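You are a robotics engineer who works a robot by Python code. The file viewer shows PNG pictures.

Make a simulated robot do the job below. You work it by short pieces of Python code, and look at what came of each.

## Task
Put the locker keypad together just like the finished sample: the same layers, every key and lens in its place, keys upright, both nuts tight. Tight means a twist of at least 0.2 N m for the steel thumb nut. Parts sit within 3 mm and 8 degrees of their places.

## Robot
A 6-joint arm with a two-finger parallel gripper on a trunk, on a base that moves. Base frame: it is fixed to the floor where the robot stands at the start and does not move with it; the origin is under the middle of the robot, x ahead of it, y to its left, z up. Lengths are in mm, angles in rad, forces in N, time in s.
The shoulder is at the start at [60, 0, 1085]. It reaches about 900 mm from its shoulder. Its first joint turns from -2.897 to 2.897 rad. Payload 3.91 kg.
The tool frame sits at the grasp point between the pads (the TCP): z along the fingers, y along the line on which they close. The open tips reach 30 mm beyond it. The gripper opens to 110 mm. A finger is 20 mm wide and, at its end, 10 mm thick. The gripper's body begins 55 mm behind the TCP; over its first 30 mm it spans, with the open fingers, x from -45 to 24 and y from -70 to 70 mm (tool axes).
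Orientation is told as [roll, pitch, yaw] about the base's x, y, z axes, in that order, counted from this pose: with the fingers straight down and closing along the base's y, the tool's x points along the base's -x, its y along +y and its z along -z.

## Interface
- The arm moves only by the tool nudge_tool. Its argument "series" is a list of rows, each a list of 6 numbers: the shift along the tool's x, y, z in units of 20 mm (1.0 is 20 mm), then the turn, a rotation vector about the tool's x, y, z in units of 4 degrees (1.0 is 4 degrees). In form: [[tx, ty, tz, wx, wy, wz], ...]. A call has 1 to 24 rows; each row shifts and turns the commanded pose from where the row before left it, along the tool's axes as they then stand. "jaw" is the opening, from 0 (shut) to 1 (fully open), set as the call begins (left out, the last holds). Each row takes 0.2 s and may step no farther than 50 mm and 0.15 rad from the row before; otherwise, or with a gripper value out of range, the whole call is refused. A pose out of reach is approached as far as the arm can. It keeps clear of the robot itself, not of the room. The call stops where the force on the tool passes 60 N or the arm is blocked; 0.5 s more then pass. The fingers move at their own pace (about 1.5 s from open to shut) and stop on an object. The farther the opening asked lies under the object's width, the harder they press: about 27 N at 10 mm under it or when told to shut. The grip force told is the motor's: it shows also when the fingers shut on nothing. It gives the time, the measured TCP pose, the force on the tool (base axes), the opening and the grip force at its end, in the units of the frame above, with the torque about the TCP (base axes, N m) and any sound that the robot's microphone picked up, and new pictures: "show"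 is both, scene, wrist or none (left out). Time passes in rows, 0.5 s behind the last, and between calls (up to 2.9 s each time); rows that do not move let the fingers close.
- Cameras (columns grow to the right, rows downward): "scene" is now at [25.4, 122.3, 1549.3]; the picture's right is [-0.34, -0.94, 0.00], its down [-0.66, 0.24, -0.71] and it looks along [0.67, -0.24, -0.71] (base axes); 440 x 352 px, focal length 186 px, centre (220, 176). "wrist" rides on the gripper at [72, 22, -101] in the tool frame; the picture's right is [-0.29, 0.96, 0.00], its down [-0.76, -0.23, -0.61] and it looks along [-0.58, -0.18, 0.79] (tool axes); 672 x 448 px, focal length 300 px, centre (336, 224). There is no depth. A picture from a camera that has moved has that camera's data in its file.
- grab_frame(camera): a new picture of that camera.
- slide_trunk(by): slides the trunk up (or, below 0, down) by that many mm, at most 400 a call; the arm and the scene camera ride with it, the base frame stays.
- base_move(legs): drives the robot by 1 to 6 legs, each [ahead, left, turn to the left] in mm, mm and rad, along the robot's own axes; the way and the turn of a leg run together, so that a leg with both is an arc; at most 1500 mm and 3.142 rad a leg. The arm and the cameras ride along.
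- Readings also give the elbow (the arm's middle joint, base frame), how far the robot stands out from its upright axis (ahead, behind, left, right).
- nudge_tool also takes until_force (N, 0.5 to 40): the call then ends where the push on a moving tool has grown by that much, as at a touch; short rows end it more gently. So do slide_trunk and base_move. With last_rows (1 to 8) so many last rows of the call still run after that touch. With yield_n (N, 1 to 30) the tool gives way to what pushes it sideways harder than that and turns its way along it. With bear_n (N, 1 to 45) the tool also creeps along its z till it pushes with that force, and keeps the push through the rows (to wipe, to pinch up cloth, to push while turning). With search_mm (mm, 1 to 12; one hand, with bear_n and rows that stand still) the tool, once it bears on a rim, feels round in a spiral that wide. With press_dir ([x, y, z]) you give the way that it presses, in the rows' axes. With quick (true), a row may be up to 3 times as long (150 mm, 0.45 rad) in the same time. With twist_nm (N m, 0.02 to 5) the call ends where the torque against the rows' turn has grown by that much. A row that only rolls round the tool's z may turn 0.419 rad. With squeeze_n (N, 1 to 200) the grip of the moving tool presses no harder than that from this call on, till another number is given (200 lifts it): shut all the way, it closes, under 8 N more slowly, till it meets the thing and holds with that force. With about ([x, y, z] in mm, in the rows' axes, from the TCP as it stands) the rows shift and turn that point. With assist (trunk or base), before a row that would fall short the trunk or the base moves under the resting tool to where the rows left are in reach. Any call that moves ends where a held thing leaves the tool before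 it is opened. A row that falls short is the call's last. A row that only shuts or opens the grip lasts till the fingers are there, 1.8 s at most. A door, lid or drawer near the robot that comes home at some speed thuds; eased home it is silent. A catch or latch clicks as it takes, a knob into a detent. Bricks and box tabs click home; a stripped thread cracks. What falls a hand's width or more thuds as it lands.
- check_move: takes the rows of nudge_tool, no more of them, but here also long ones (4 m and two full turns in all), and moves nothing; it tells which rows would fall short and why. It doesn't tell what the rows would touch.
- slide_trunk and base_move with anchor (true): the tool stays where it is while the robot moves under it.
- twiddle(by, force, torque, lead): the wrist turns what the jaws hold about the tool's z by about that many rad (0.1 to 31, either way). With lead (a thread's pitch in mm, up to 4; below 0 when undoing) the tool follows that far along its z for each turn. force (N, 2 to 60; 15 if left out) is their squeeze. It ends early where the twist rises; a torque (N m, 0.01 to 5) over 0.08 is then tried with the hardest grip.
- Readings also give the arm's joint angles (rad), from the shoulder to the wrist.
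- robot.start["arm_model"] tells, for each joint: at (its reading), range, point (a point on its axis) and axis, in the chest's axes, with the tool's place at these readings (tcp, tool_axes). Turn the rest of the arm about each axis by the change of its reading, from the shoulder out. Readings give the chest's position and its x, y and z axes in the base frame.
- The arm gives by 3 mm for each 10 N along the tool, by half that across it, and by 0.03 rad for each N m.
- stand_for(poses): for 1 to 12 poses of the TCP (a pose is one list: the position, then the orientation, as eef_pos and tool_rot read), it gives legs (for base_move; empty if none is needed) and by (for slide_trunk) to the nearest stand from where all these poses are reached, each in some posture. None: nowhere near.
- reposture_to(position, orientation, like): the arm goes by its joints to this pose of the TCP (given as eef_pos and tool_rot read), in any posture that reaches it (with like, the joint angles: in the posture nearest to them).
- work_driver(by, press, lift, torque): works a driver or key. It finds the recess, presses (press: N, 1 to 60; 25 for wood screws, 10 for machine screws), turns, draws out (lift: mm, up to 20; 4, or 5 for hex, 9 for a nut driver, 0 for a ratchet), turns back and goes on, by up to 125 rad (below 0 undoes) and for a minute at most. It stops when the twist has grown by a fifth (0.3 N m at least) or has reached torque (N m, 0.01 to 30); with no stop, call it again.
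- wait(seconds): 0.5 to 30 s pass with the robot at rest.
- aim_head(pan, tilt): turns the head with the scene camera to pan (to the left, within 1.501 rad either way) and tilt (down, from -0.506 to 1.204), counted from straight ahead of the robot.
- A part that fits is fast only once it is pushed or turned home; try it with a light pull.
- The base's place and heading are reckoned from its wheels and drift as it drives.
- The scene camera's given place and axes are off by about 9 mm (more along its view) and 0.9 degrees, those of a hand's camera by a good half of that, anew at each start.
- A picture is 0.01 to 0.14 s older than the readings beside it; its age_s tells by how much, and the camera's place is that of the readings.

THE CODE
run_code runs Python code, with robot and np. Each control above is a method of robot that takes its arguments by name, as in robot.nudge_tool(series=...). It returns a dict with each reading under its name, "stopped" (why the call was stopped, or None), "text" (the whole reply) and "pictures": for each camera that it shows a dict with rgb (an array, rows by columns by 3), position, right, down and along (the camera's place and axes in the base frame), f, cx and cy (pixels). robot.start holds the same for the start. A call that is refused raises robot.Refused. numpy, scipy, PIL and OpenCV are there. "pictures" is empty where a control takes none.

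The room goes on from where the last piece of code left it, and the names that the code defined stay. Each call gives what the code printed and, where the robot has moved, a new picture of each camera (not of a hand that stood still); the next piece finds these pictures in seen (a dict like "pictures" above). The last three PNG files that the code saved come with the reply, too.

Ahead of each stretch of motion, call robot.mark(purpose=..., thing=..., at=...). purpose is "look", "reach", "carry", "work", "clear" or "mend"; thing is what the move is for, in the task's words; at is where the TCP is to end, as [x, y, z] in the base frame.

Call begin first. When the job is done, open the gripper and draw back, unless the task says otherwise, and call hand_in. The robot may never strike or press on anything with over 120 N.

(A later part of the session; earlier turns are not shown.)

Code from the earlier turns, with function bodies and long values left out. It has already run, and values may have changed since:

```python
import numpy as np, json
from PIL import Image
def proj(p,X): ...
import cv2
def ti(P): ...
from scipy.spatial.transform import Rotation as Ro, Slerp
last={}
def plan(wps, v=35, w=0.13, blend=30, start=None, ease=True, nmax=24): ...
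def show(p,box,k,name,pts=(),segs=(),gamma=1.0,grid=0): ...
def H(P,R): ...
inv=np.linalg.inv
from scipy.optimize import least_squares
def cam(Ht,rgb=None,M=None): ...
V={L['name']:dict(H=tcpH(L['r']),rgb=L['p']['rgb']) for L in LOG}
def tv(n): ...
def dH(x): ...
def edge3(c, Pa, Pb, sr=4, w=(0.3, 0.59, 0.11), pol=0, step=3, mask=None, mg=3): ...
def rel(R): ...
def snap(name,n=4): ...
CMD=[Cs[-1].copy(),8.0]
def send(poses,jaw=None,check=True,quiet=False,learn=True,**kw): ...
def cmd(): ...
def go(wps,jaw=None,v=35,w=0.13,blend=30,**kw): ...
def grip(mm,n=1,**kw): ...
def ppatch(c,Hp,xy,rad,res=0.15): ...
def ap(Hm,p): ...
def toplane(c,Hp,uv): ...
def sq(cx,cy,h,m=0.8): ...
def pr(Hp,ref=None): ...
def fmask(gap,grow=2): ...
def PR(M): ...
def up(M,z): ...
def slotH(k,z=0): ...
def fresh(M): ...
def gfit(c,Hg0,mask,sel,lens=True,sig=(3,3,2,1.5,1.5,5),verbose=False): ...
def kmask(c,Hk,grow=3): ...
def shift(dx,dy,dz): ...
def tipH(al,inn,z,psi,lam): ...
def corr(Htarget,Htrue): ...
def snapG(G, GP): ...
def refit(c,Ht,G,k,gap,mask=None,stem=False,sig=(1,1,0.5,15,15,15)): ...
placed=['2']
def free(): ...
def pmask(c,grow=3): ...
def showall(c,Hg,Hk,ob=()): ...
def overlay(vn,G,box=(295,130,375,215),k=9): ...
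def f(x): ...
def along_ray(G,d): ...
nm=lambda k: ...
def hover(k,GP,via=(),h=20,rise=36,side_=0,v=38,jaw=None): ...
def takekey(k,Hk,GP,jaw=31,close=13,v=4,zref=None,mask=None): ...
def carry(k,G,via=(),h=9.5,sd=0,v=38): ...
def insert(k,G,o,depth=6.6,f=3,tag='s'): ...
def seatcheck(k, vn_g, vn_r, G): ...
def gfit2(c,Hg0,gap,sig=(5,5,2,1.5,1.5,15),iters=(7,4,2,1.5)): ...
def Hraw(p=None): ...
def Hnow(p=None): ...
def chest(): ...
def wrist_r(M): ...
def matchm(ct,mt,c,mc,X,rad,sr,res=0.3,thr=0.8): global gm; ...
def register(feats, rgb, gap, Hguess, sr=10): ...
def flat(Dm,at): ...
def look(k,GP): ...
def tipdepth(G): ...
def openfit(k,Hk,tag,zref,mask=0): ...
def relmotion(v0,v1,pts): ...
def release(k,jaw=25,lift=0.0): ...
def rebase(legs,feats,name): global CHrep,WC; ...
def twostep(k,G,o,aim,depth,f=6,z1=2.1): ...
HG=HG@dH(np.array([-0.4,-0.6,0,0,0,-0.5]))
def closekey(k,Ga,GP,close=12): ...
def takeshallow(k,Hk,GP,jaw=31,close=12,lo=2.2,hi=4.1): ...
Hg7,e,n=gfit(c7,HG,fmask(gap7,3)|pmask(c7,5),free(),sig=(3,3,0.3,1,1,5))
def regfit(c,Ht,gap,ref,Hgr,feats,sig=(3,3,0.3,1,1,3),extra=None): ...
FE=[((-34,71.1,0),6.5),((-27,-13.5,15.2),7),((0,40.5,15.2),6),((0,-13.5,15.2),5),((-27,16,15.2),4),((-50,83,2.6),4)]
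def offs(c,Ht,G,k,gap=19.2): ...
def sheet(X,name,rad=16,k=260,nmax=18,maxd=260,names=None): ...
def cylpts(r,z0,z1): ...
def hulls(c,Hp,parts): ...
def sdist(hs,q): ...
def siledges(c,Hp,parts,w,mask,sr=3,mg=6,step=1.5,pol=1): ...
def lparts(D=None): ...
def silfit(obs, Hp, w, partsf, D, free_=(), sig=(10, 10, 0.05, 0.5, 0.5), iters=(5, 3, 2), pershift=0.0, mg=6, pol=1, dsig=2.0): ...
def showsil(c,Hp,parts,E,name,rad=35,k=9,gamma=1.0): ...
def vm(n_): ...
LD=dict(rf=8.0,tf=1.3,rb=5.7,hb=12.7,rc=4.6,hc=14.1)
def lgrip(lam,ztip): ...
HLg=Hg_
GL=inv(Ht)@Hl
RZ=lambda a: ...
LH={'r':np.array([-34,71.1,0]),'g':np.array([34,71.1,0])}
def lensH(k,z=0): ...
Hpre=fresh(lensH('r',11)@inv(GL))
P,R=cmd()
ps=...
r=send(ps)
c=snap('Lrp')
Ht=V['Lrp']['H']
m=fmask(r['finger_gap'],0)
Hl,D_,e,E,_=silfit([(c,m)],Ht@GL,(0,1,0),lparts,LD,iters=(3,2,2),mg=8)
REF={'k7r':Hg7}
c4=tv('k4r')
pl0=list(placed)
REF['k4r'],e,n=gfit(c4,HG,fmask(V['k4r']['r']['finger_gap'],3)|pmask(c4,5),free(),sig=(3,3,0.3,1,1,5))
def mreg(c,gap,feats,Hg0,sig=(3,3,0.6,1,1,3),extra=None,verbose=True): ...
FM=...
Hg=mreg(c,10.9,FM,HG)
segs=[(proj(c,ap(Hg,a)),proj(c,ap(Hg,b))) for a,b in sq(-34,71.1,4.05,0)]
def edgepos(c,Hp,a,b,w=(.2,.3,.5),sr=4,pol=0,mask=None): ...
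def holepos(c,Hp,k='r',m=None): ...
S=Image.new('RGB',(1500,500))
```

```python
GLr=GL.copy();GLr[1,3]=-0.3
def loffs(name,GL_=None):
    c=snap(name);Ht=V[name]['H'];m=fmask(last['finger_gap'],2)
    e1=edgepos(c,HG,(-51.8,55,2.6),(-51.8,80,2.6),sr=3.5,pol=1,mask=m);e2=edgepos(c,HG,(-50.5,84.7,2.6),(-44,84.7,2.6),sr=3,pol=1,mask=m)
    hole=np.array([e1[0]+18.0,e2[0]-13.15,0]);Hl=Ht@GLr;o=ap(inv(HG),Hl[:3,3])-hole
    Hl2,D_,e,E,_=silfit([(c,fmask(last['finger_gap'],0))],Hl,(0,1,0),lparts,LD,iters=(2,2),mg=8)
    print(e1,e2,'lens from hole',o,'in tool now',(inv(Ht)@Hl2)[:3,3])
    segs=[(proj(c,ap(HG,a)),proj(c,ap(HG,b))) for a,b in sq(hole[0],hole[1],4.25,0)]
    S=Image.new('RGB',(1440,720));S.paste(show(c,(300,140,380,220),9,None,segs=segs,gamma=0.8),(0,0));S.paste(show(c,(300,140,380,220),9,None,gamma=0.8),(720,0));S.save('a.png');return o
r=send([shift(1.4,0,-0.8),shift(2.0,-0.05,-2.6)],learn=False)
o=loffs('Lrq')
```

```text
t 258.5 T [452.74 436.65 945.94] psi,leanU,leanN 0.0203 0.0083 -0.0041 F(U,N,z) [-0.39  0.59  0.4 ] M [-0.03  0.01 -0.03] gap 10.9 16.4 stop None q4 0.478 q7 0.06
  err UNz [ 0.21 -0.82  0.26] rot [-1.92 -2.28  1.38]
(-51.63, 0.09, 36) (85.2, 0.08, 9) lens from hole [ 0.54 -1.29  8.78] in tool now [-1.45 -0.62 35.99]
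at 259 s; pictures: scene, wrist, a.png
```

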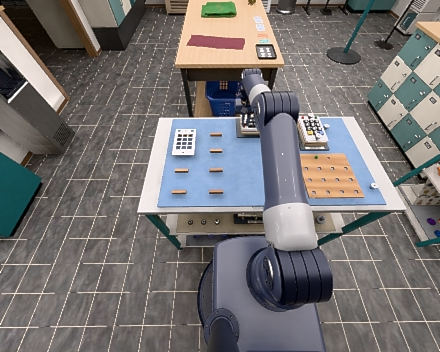

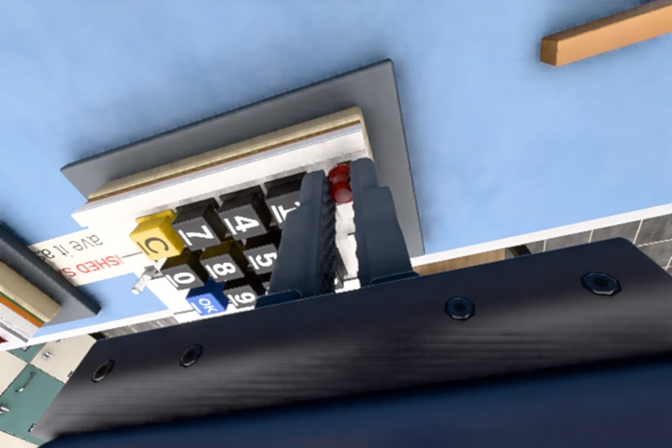

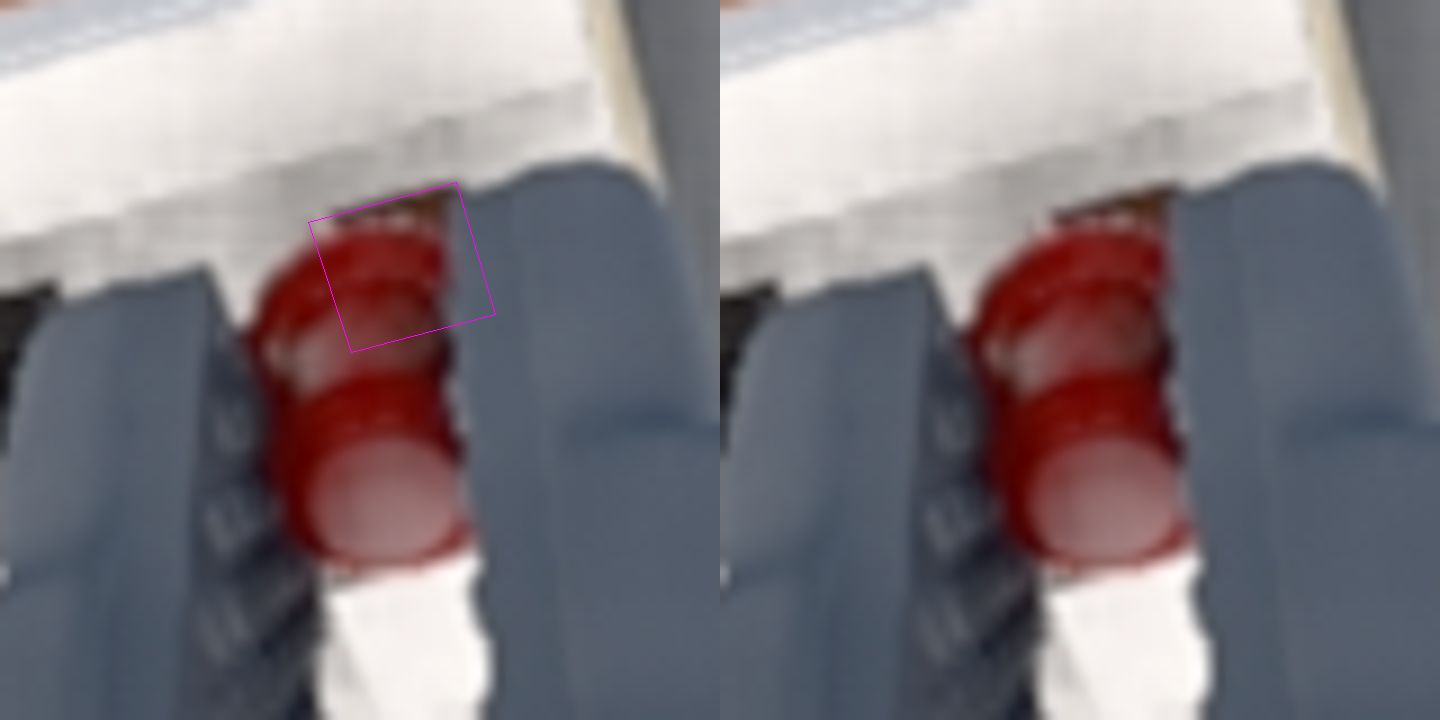

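```python
r=send([shift(-0.3,0.75,-0.3),shift(-0.4,1.0,-1.0)],learn=False)
o=loffs('Lrq2')
```

```text
t 259.3 T [450.69 437.04 943.72] psi,leanU,leanN 0.0211 0.0084 -0.0042 F(U,N,z) [ 0.65 -0.33 -0.5 ] M [-0.01  0.    0.01] gap 10.9 16.6 stop None q4 0.480 q7 0.06
  err UNz [-0.86 -0.   -0.97] rot [-2.1  -2.35  2.21]
(-51.26, 0.22, 36) (85.57, 0.06, 9) lens from hole [0.6  0.39 6.55] in tool now [-0.96  0.34 35.98]
at 259 s; pictures: scene, wrist, a.png
```

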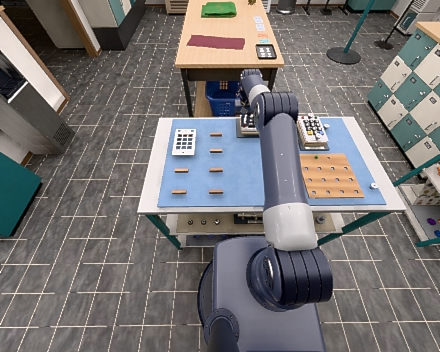

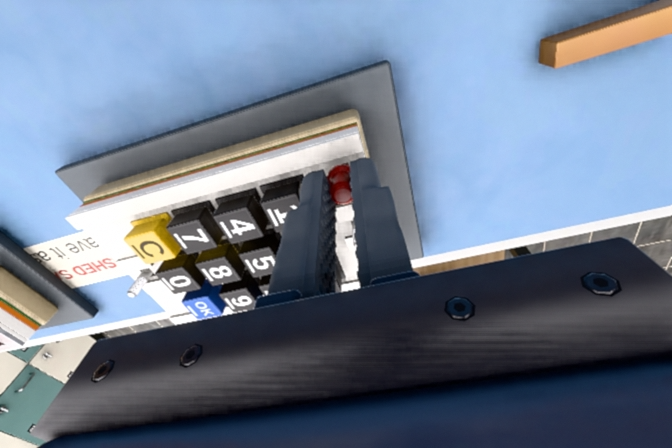

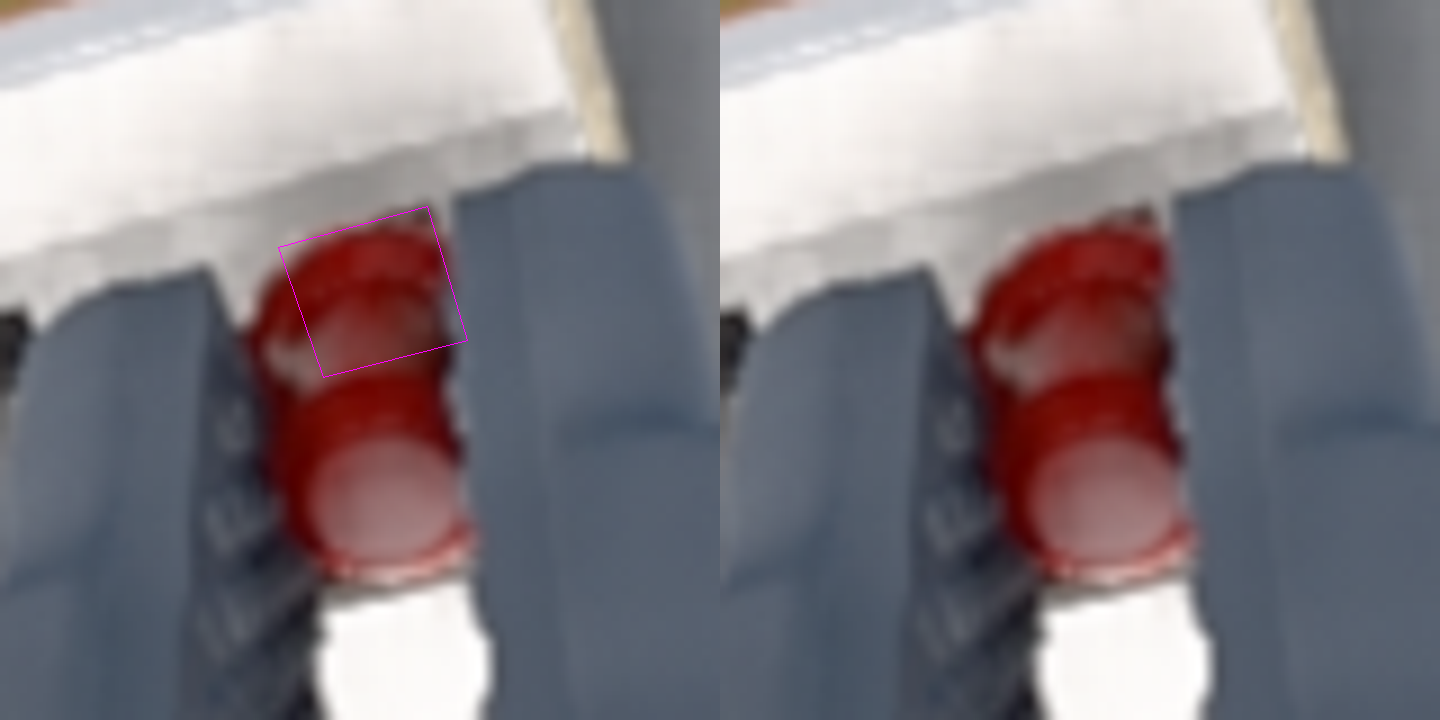

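```python
r=send([shift(-0.45,-0.15,-0.4),shift(-0.55,-0.2,-1.5),shift(-0.55,-0.2,-3.0),shift(-0.55,-0.2,-4.6),shift(-0.55,-0.2,-5.8)],learn=False,until_force=4)
o=loffs('Lrs')
```

```text
t 260.5 T [451.86 435.75 937.99] psi,leanU,leanN 0.0210 0.0087 -0.0040 F(U,N,z) [-0.14  0.33  0.5 ] M [0.   0.01 0.  ] gap 10.9 16.8 stop None q4 0.489 q7 0.06
  err UNz [ 0.11 -0.75 -0.89] rot [-1.87 -2.67  2.1 ]
(-51.92, 0.23, 37) (84.88, 0.09, 9) lens from hole [-0.05 -0.08  0.83] in tool now [-0.94  0.18 35.97]
at 261 s; pictures: scene, wrist, a.png
```

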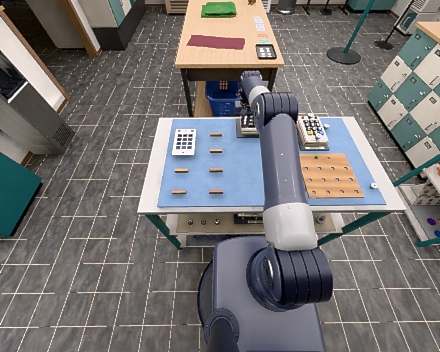

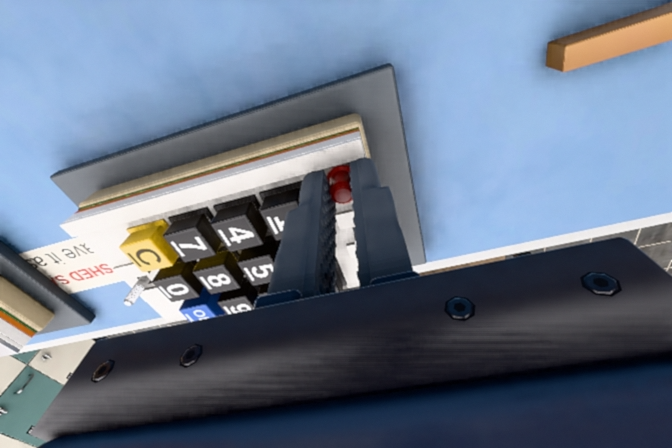

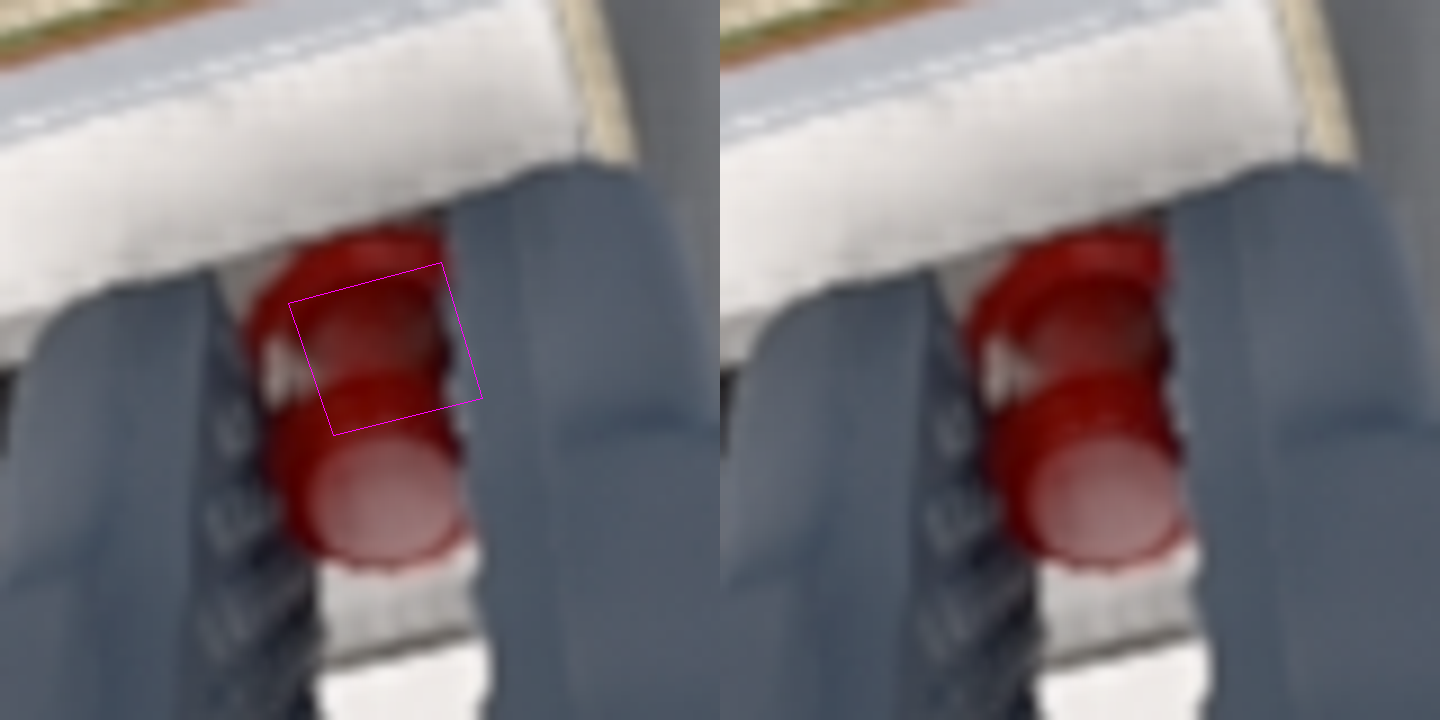

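```python
r=send([shift(0,0,-0.7),shift(0,0,-1.4)],learn=False,until_force=3)
robot.mark(purpose="clear",thing="red lens",at=[*(cmd()[0]+[0,0,45])])
r=grip(16.5)
c=snap('Lrr');m=fmask(r['finger_gap'],1)
Hl,D_,e,E,_=silfit([(c,m)],lensH('r'),(0,1,0),lparts,LD,iters=(4,2,2),mg=8);print(ap(inv(HG),Hl[:3,3]),e,len(E[0]))
print(edgepos(c,HG,(-51.8,55,2.6),(-51.8,80,2.6),sr=3.5,pol=1,mask=m),edgepos(c,HG,(-50.5,84.7,2.6),(-44,84.7,2.6),sr=3,pol=1,mask=m))
showsil(c,Hl,lparts(),E[0],'a.png',rad=50,k=8,gamma=0.8)
```

```text
t 261.1 T [451.76 435.78 937.4 ] psi,leanU,leanN 0.0213 0.0083 -0.0036 F(U,N,z) [-1.33 -0.04  1.5 ] M [-0.02  0.05 -0.01] gap 10.9 16.7 stop None q4 0.489 q7 0.06
  err UNz [ 0.01 -0.72 -0.08] rot [-1.41 -2.31  2.35]
t 261.7 T [451.53 435.76 937.24] psi,leanU,leanN 0.0211 0.0085 -0.0045 F(U,N,z) [ 0.51 -0.51  0.9 ] M [ 0.03 -0.03 -0.02] gap 16.7 0.0 stop None q4 0.487 q7 0.06
  | mean force: [-0.59, 0.18, 0.15]
  err UNz [-0.22 -0.74 -0.24] rot [-2.37 -2.46  2.21]
[-33.86  71.03  -0.01] 0.2345404594125 46
(-51.97, 0.07, 37) (84.31, 0.1, 9)
at 262 s; pictures: scene, wrist, a.png
```

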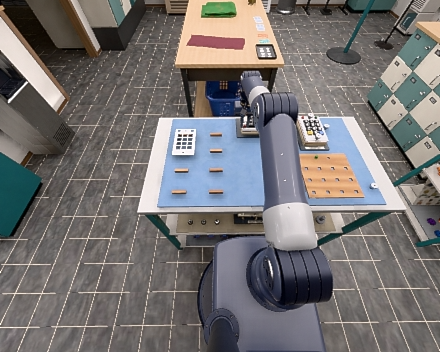

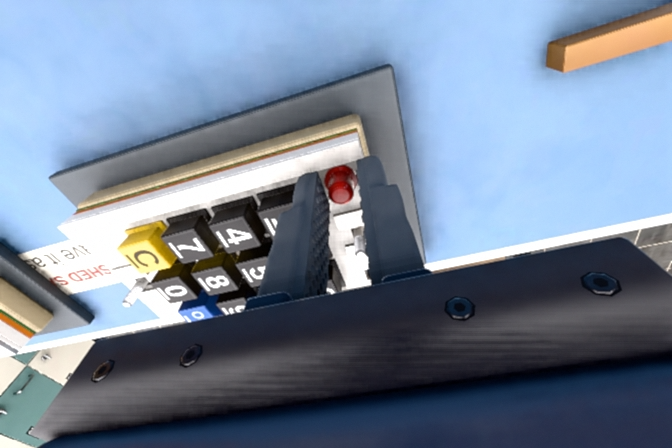

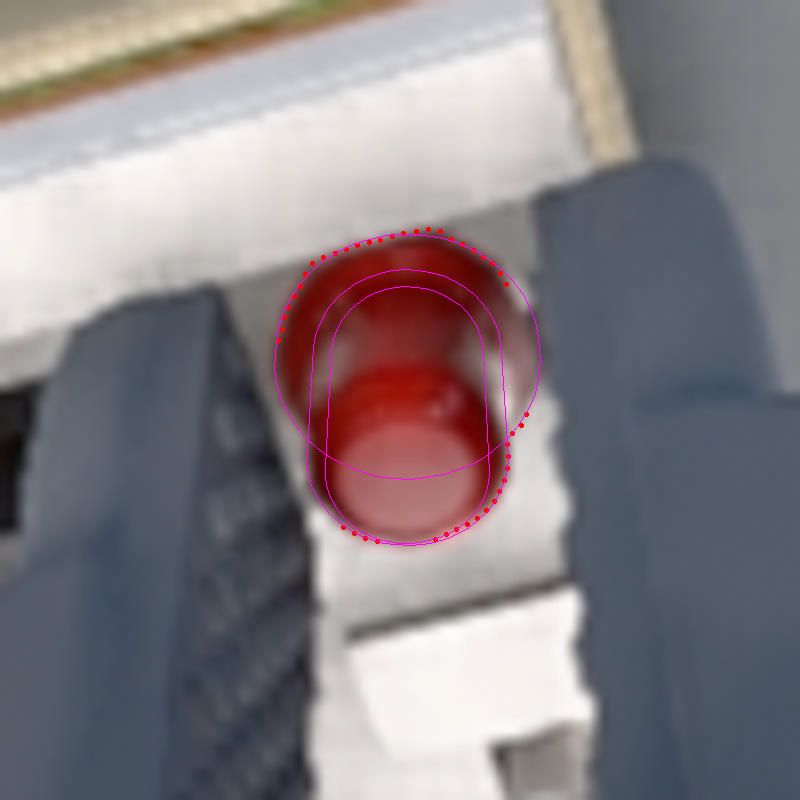

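```python
placed.append('Lr')
for lam in(0.18,0.2,0.22,0.24):
    g_=lgrip(lam,6.5);print(lam,[round(wrist_r(lensH('g',z)@g_),1) for z in(0,11,45)],wrist_r(HLg@g_))
GPL=lgrip(0.22,6.5);Hgp=fresh(HLg@GPL)
cc=cam(up(Hgp,18),np.full((448,672,3),200,np.uint8));cc['rgb'][fmask(16.7,0)>0]=60
showsil(cc,HLg,lparts(),[],'a.png',rad=60,k=4)
```

```text
0.18 [np.float64(690.5), np.float64(690.8), np.float64(692.6)] 543.0806456797274
0.2 [np.float64(685.9), np.float64(686.1), np.float64(688.0)] 539.2803974182731
0.22 [np.float64(681.3), np.float64(681.5), np.float64(683.3)] 535.5144237759977
0.24 [np.float64(676.7), np.float64(676.9), np.float64(678.7)] 531.7849751686418
at 262 s; pictures: a.png
```

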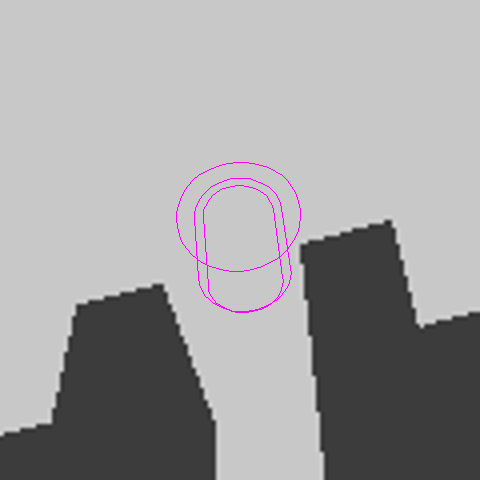

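```python
GPL=lgrip(0.21,6.5);Hgp=fresh(HLg@GPL);print(ti(Hgp[:3,3]),rel(Hgp[:3,:3]))
P,R=cmd()
robot.mark(purpose="reach",thing="green lens",at=[*Hgp[:3,3]])
r=go([(P+[0,0,50],R),PR(up(Hgp,74)),PR(up(Hgp,18))],v=38,w=0.14,blend=22)
c=snap('Lgh');m=fmask(r['finger_gap'],1)
Hl,D_,e,E,_=silfit([(c,m)],HLg,(1,0,0),lparts,LD,iters=(7,4,2));print(pr(Hl),e,len(E[0]))
Hl2,D_,e,E2,_=silfit([(c,m)],Hl,(1,0,0),lparts,LD,sig=(10,10,3,.5,.5),iters=(2,2));print(pr(Hl2),e,len(E2[0]))
showsil(c,Hl,lparts(),E[0],'a.png',rad=40,k=10)
```

```text
[785.08 271.04 902.16] [ 0.03 -0.01  0.21]
t 265.5 T [784.05 271.88 918.72] psi,leanU,leanN 0.0314 -0.0095 0.2080 F(U,N,z) [-0.47  1.21 -0.1 ] M [ 0.01  0.03 -0.01] gap 16.7 0.0 stop None q4 1.232 q7 -0.71
  err UNz [-1.03  0.83 -1.44] rot [-0.36  2.86  2.01]
[784.85 278.93 866.31] rot [-0.05 -0.04 30.  ] 0.09153724695055132 62
[784.89 279.17 865.97] rot [-0.07 -0.07 30.  ] 0.08336340082396987 62
at 266 s; pictures: scene, wrist, a.png
```

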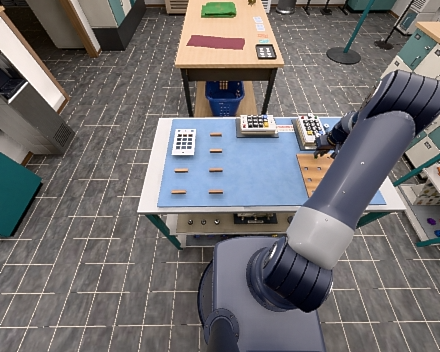

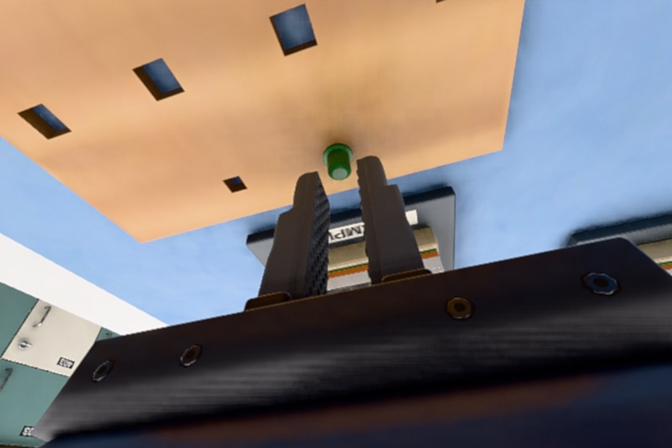

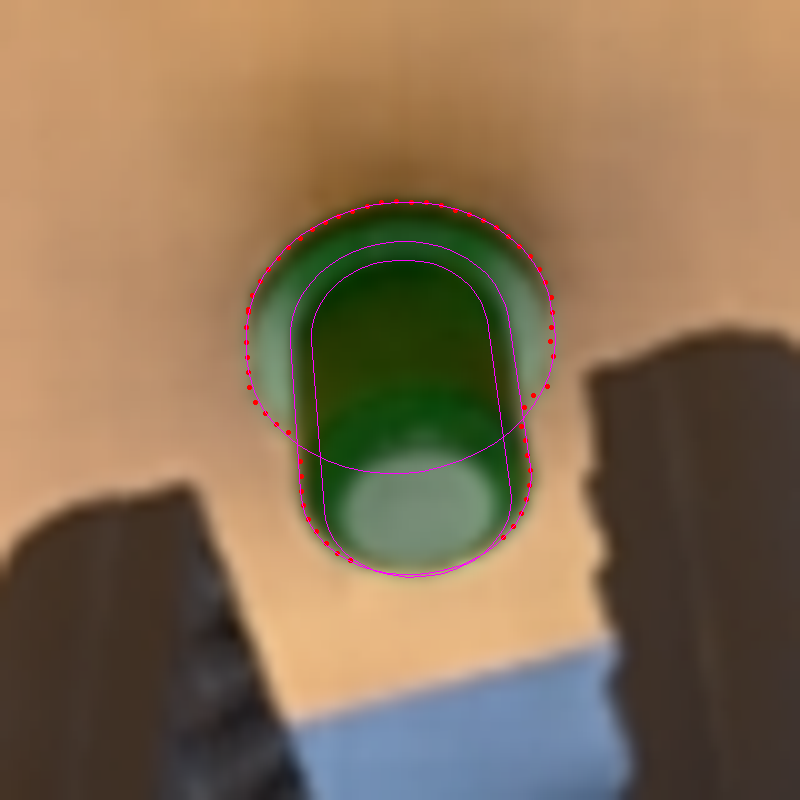

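```python
HLg=Hl
Hc_=corr(HLg@GPL,V['Lgh']['H']);dz=CMD[0][2,3]-Hc_[2,3]
r=send(plan([PR(up(Hc_,dz*0.6)),PR(Hc_)],v=5,blend=2,start=cmd()),jaw=22,until_force=6)
c=snap('Lga');m=fmask(r['finger_gap'],2)
Hl,D_,e,E,_=silfit([(c,m)],HLg,(1,0,0),lparts,LD,iters=(5,3,2));print(pr(Hl),e,len(E[0]),'in tool',(inv(V['Lga']['H'])@Hl)[:3,3],'want',inv(GPL)[:3,3])
Hl2,D_,e,E2,_=silfit([(c,m)],Hl,(1,0,0),lparts,LD,sig=(10,10,3,.5,.5),iters=(2,2));print(pr(Hl2),e,len(E2[0]))
showsil(c,Hl,lparts(),E[0],'a.png',rad=40,k=10)
```

```text
t 266.8 T [785.38 272.14 902.43] psi,leanU,leanN 0.0315 -0.0093 0.2065 F(U,N,z) [ 0.55 -0.31 -0.1 ] M [ 0.   -0.04 -0.01] gap 21.7 0.0 stop None q4 1.223 q7 -0.72
  err UNz [-0.12  0.2  -0.99] rot [-2.12  5.16  3.84]
[785.1  279.2  866.34] rot [-0.05 -0.04 30.  ] 0.09596194258089952 65 in tool [ 0.55 -0.04 36.77] want [ 1.35 -0.45 36.36]
[785.05 278.83 866.8 ] rot [-0.02 -0.07 30.  ] 0.10996757219345454 65
at 267 s; pictures: scene, wrist, a.png
```

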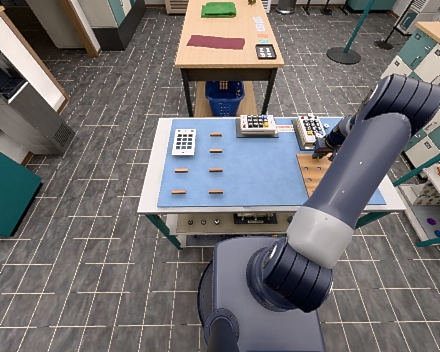

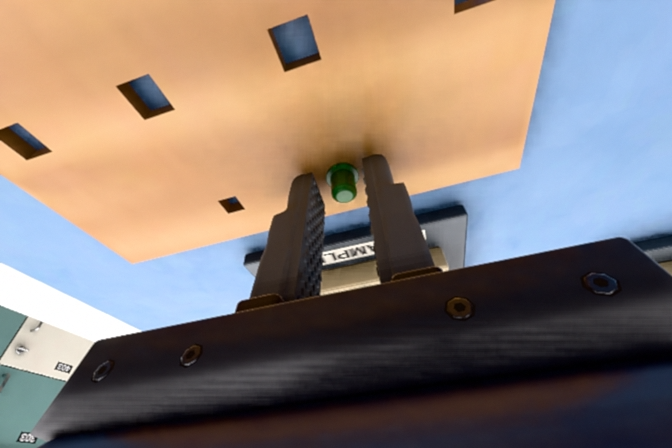

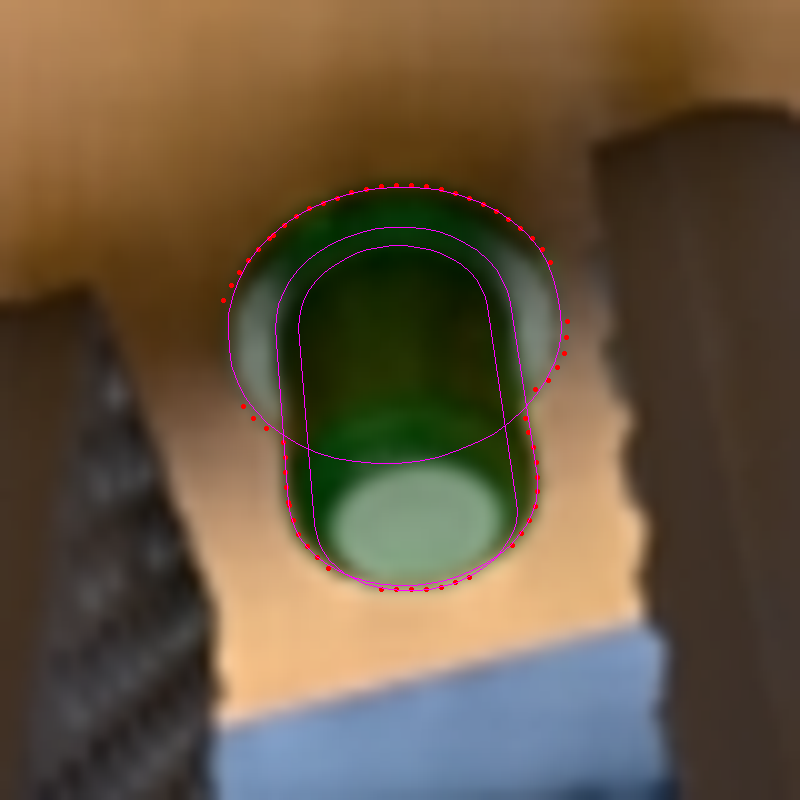

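```python
r=grip(4)
c=snap('Lgg');Ht=V['Lgg']['H'];m=fmask(r['finger_gap'],0)
Hl,D_,e,E,_=silfit([(c,m)],Hl,(1,0,0),lparts,LD,iters=(3,2,2),mg=4);GL=inv(Ht)@Hl;print(pr(Hl),e,len(E[0]),'in tool',GL[:3,3])
a=showsil(c,Hl,lparts(),E[0],None,rad=40,k=9,gamma=0.7);b=showsil(c,Hl,[],[],None,rad=40,k=9,gamma=0.7)
S=Image.new('RGB',(1440,720));S.paste(a,(0,0));S.paste(b,(720,0));S.save('a.png')
```

```text
t 268.1 T [784.69 272.56 902.15] psi,leanU,leanN 0.0346 -0.0011 0.2044 F(U,N,z) [-0.67 -0.28  1.3 ] M [-0.03  0.04  0.03] gap 10.6 16.2 stop None q4 1.225 q7 -0.71
  | mean force: [-0.27, 0.25, 0.1]
  err UNz [-0.79  0.59 -1.14] rot [-4.08 -4.09  4.66]
[784.6  279.19 866.33] rot [-0.03 -0.02 30.  ] 0.07882005258310443 24 in tool [ 0.82  0.07 36.42]
at 268 s; pictures: scene, wrist, a.png
```

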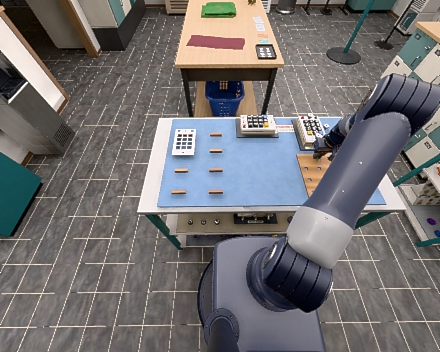

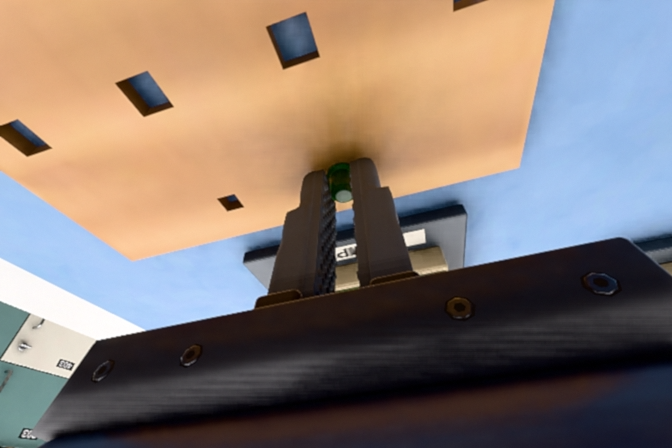

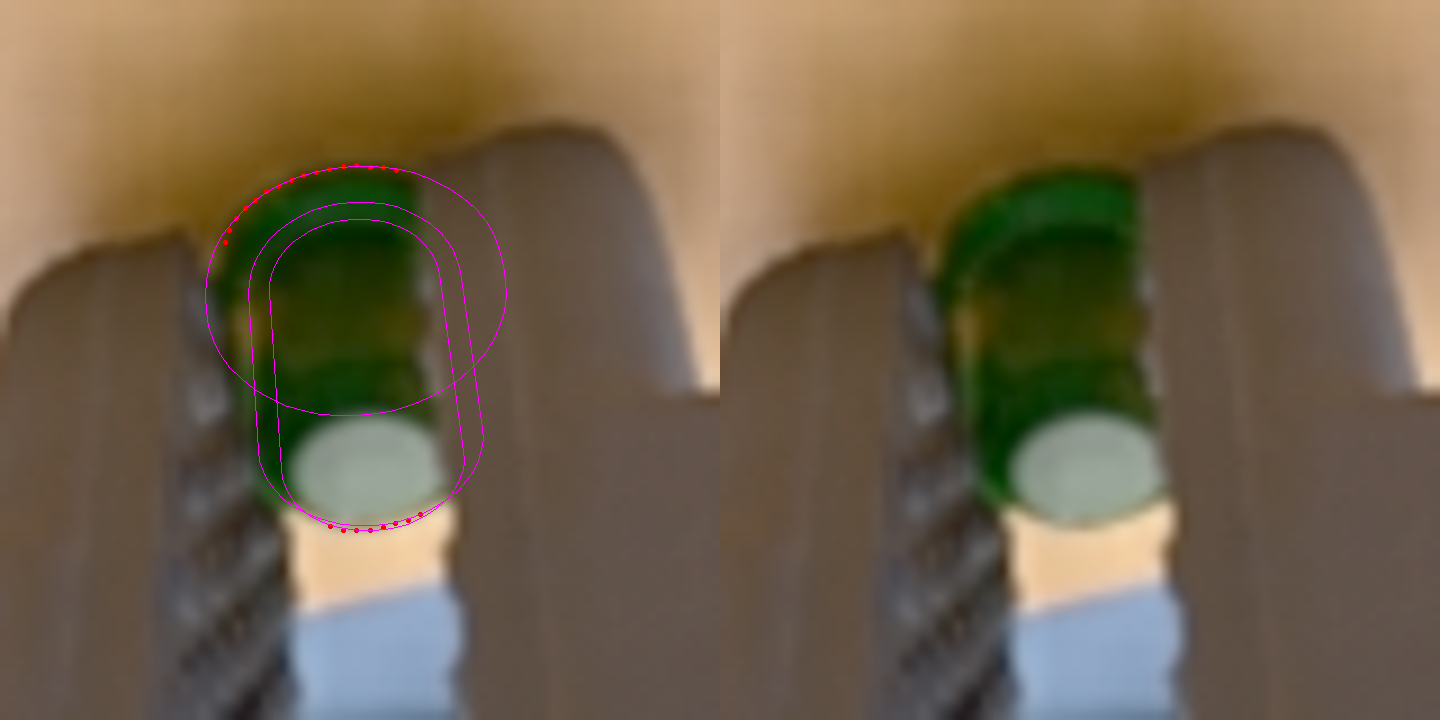

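```python
GLg=GL.copy();GLg[1,3]=-0.15
Hpre=fresh(lensH('g',11)@inv(GLg));print(ti(Hpre[:3,3]),rel(Hpre[:3,:3]),wrist_r(Hpre))
robot.mark(purpose="carry",thing="green lens",at=[*up(Hpre,-11)[:3,3]])
P,R=cmd()
ps=[(P+[0,0,3],R),(P+[0,0,9],R)]+plan([(P+[0,0,84],R),PR(up(Hpre,40)),PR(Hpre)],v=38,w=0.14,blend=22,start=(P+[0,0,9],R))
r=send(ps)
c=snap('Lgp');Ht=V['Lgp']['H'];m=fmask(r['finger_gap'],0);Hl=Ht@GLg
print('by arm',ap(inv(HG),Hl[:3,3])-LH['g'])
segs=[(proj(c,ap(HG,a)),proj(c,ap(HG,b))) for a,b in sq(34,71.1,4.2,0)]
S=Image.new('RGB',(1440,720));S.paste(showsil(c,Hl,lparts()+[(3.6,-6,0)],[],None,rad=45,k=8,gamma=0.8),(0,0));u=proj(c,ap(Hl,[0,0,6]));S.paste(show(c,(u[0]-45,u[1]-45,u[0]+45,u[1]+45),8,None,segs=segs,gamma=0.8),(720,0));S.save('a.png')
```

```text
[451.46 497.91 948.  ] [0.02 0.   0.2 ] 684.3249278802075
t 272.3 T [450.28 495.84 947.45] psi,leanU,leanN 0.0258 0.0036 0.2113 F(U,N,z) [-0.14  0.84 -0.4 ] M [ 0.01 -0.02 -0.01] gap 10.6 16.5 stop None q4 0.326 q7 0.05
  err UNz [-1.18 -2.07 -0.55] rot [ 7.02 -2.83  0.83]
by arm [-1.8   1.12 10.5 ]
at 272 s; pictures: scene, wrist, a.png
```

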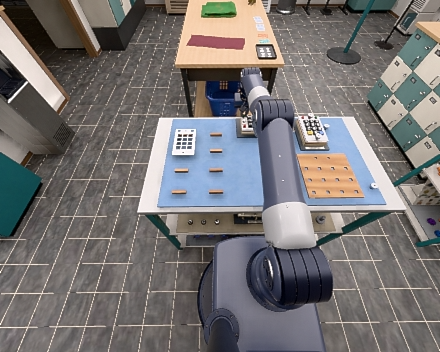

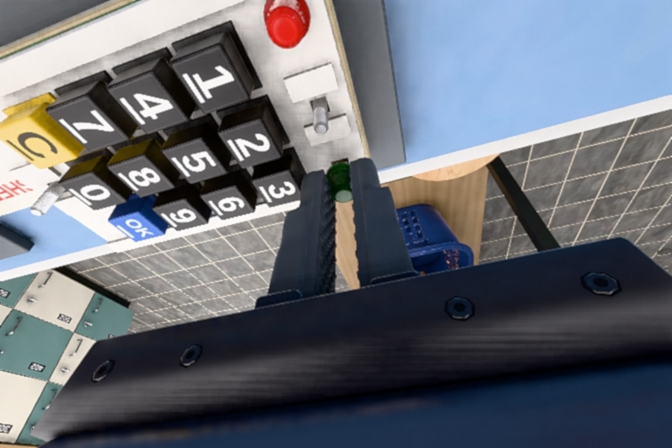

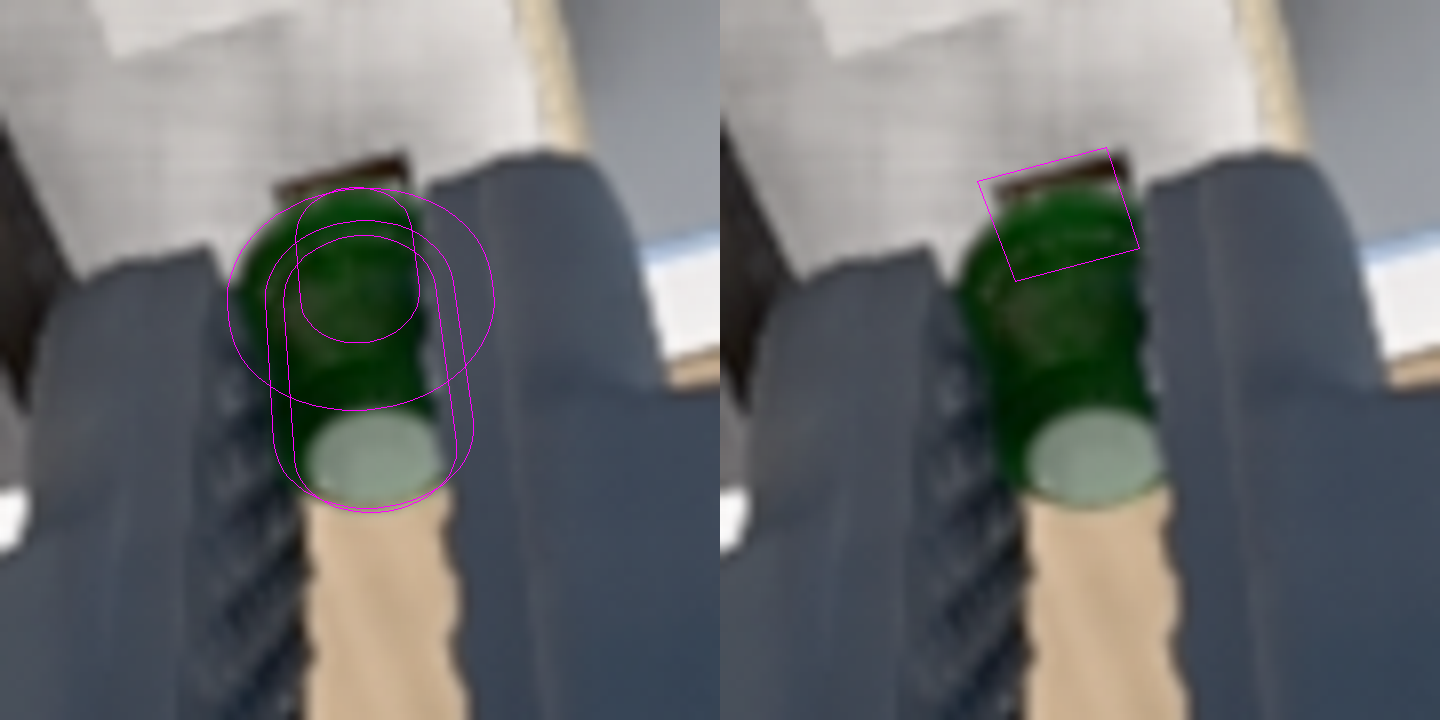

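```python
def goffs(name,new=True,cal=None):
    c=snap(name) if new else tv(name);Ht=V[name]['H'];m=fmask(V[name]['r']['finger_gap'],1);Hl=Ht@GLg
    ml=m.copy()
    for vs,_ in hulls(c,Hl,lparts()): cv2.fillConvexPoly(ml,np.round(vs-0.5).astype(np.int32),1)
    ml=cv2.dilate(ml,np.ones((3,3),np.uint8))
    W=(.3,.59,.11)
    hn=edgepos(c,HG,(30.2,75,0),(30.2,68.5,0),w=W,sr=3,pol=1,mask=ml);hn2=edgepos(c,HG,(30.2,75,0),(30.2,68.5,0),w=W,sr=3,pol=-1,mask=ml)
    ee=edgepos(c,HG,(8,85,0),(28,85,0),w=(0,0,1),sr=4,pol=1,mask=m)
    pe=[edgepos(c,HG,(x_,63,2.6),(x_,80,2.6),w=W,sr=3,pol=0,mask=m) for x_ in(-17,-6.5,6.5,17)]
    Hr,_,e,E,_=silfit([(c,m)],lensH('r'),(0,1,0),lparts,LD,iters=(4,2,2),mg=8)
    print('hole near',hn,hn2,'end',ee,'pads',pe,'red',ap(inv(HG),Hr[:3,3]),'held',ap(inv(HG),Hl[:3,3]))
    return c,ap(inv(HG),Hl[:3,3]),ap(inv(HG),Hr[:3,3]),ee
c,pl,prd,ee=goffs('Lgp',False)
S=Image.new('RGB',(1500,1000))
for i,n_ in enumerate(['k7r','Lgp']):
    p_=ppatch(tv(n_),HG,(0,71),50,0.0667)[500:1000];S.paste(Image.fromarray(np.clip(p_,0,255).astype(np.uint8)),(0,500*i))
S.save('a.png')
for n_ in['k7r','k4r','k6r','k3r','k2r']:
    cc=tv(n_);m_=fmask(V[n_]['r']['finger_gap'],1);print(n_,holepos(cc,HG,'r',m_),holepos(cc,HG,'g',m_),edgepos(cc,HG,(8,85,0),(28,85,0),w=(0,0,1),sr=4,pol=1,mask=m_))
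```

```text
hole near (30.33, 0.03, 9) (31.77, 0.04, 5) end (84.87, 0.19, 26) pads [(-16.23, 0.02, 30), (-5.58, 0.01, 28), (6.81, 0.32, 26), (16.74, 0.11, 25)] red [-33.41  71.23  -0.16] held [32.2  72.22 10.5 ]
k7r [-34.01  72.17   8.5    8.52] [33.94 72.34  8.18  8.44] (85.25, 0.06, 21)
k4r [-34.51  71.42   8.52   8.54] [33.19 71.32  8.25  8.45] (84.37, 0.03, 20)
k6r [None, None, None, None] [34.4  71.06  8.36  8.59] (84.15, 0.06, 28)
k3r [(66.54, 0.02, 7), (-29.16, 0.01, 13), (75.15, 0.02, 2), None] [34.22 70.66  8.43  8.41] (83.73, 0.05, 26)
k2r [-33.63  72.09   8.61   7.89] [None, None, None, None] (85.54, 0.06, 21)
at 272 s; pictures: a.png
```

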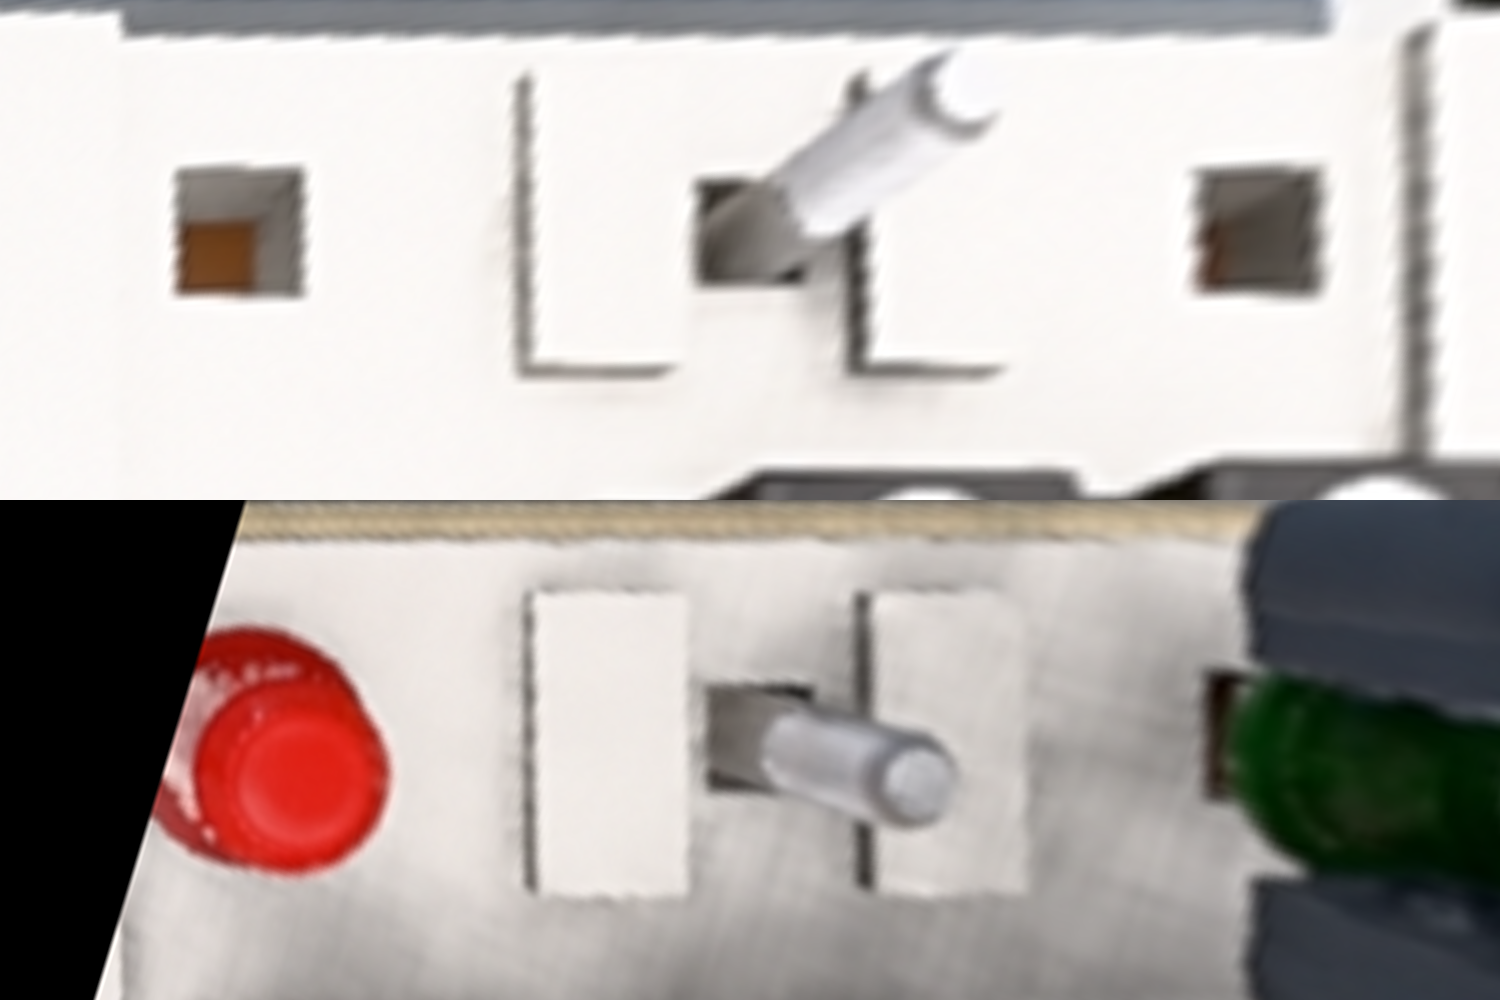

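```python
def goffs2(name):
    c=snap(name);Ht=V[name]['H'];m=fmask(V[name]['r']['finger_gap'],1);Hl=Ht@GLg;W=(.3,.59,.11)
    ee=edgepos(c,HG,(8,85,0),(24,85,0),w=(0,0,1),sr=4,pol=1,mask=m)
    pe=edgepos(c,HG,(-16.4,63,2.6),(-16.4,80,2.6),w=W,sr=3,pol=1,mask=m);pe2=edgepos(c,HG,(6.3,63,2.6),(6.3,66,2.6),w=W,sr=3,pol=1,mask=m)
    hole=np.array([pe[0]+50.78,ee[0]-12.98,0]);o=ap(inv(HG),Hl[:3,3])-hole;print(pe,pe2,ee,'lens from hole',o)
    segs=[(proj(c,ap(HG,a)),proj(c,ap(HG,b))) for a,b in sq(hole[0],hole[1],4.25,0)]
    S=Image.new('RGB',(1440,720));S.paste(show(c,(300,140,380,220),9,None,segs=segs,gamma=0.8),(0,0));S.paste(show(c,(300,140,380,220),9,None,gamma=0.8),(720,0));S.save('a.png');return o
cc=tv('Lgp');print(edgepos(cc,HG,(-16.4,63,2.6),(-16.4,80,2.6),w=(.3,.59,.11),sr=3,pol=1),edgepos(cc,HG,(6.3,63,2.6),(6.3,66,2.6),w=(.3,.59,.11),sr=3,pol=1))
r=send([shift(1.2,0,-0.8),shift(1.7,0,-2.6)],learn=False)
o=goffs2('Lgq')
```

```text
(-15.5, 0.03, 30) (6.88, 0.02, 5)
t 273.7 T [450.6  498.56 944.36] psi,leanU,leanN 0.0260 0.0036 0.2105 F(U,N,z) [-0.37  0.69 -0.8 ] M [0.   0.01 0.01] gap 10.6 16.3 stop None q4 0.300 q7 0.05
  err UNz [-0.68 -0.79 -0.98] rot [ 5.38 -2.56  0.94]
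(-15.48, 0.03, 20) (6.79, 0.02, 5) (84.48, 0.15, 22) lens from hole [-0.41  0.35  7.4 ]
at 274 s; pictures: scene, wrist, a.png
```

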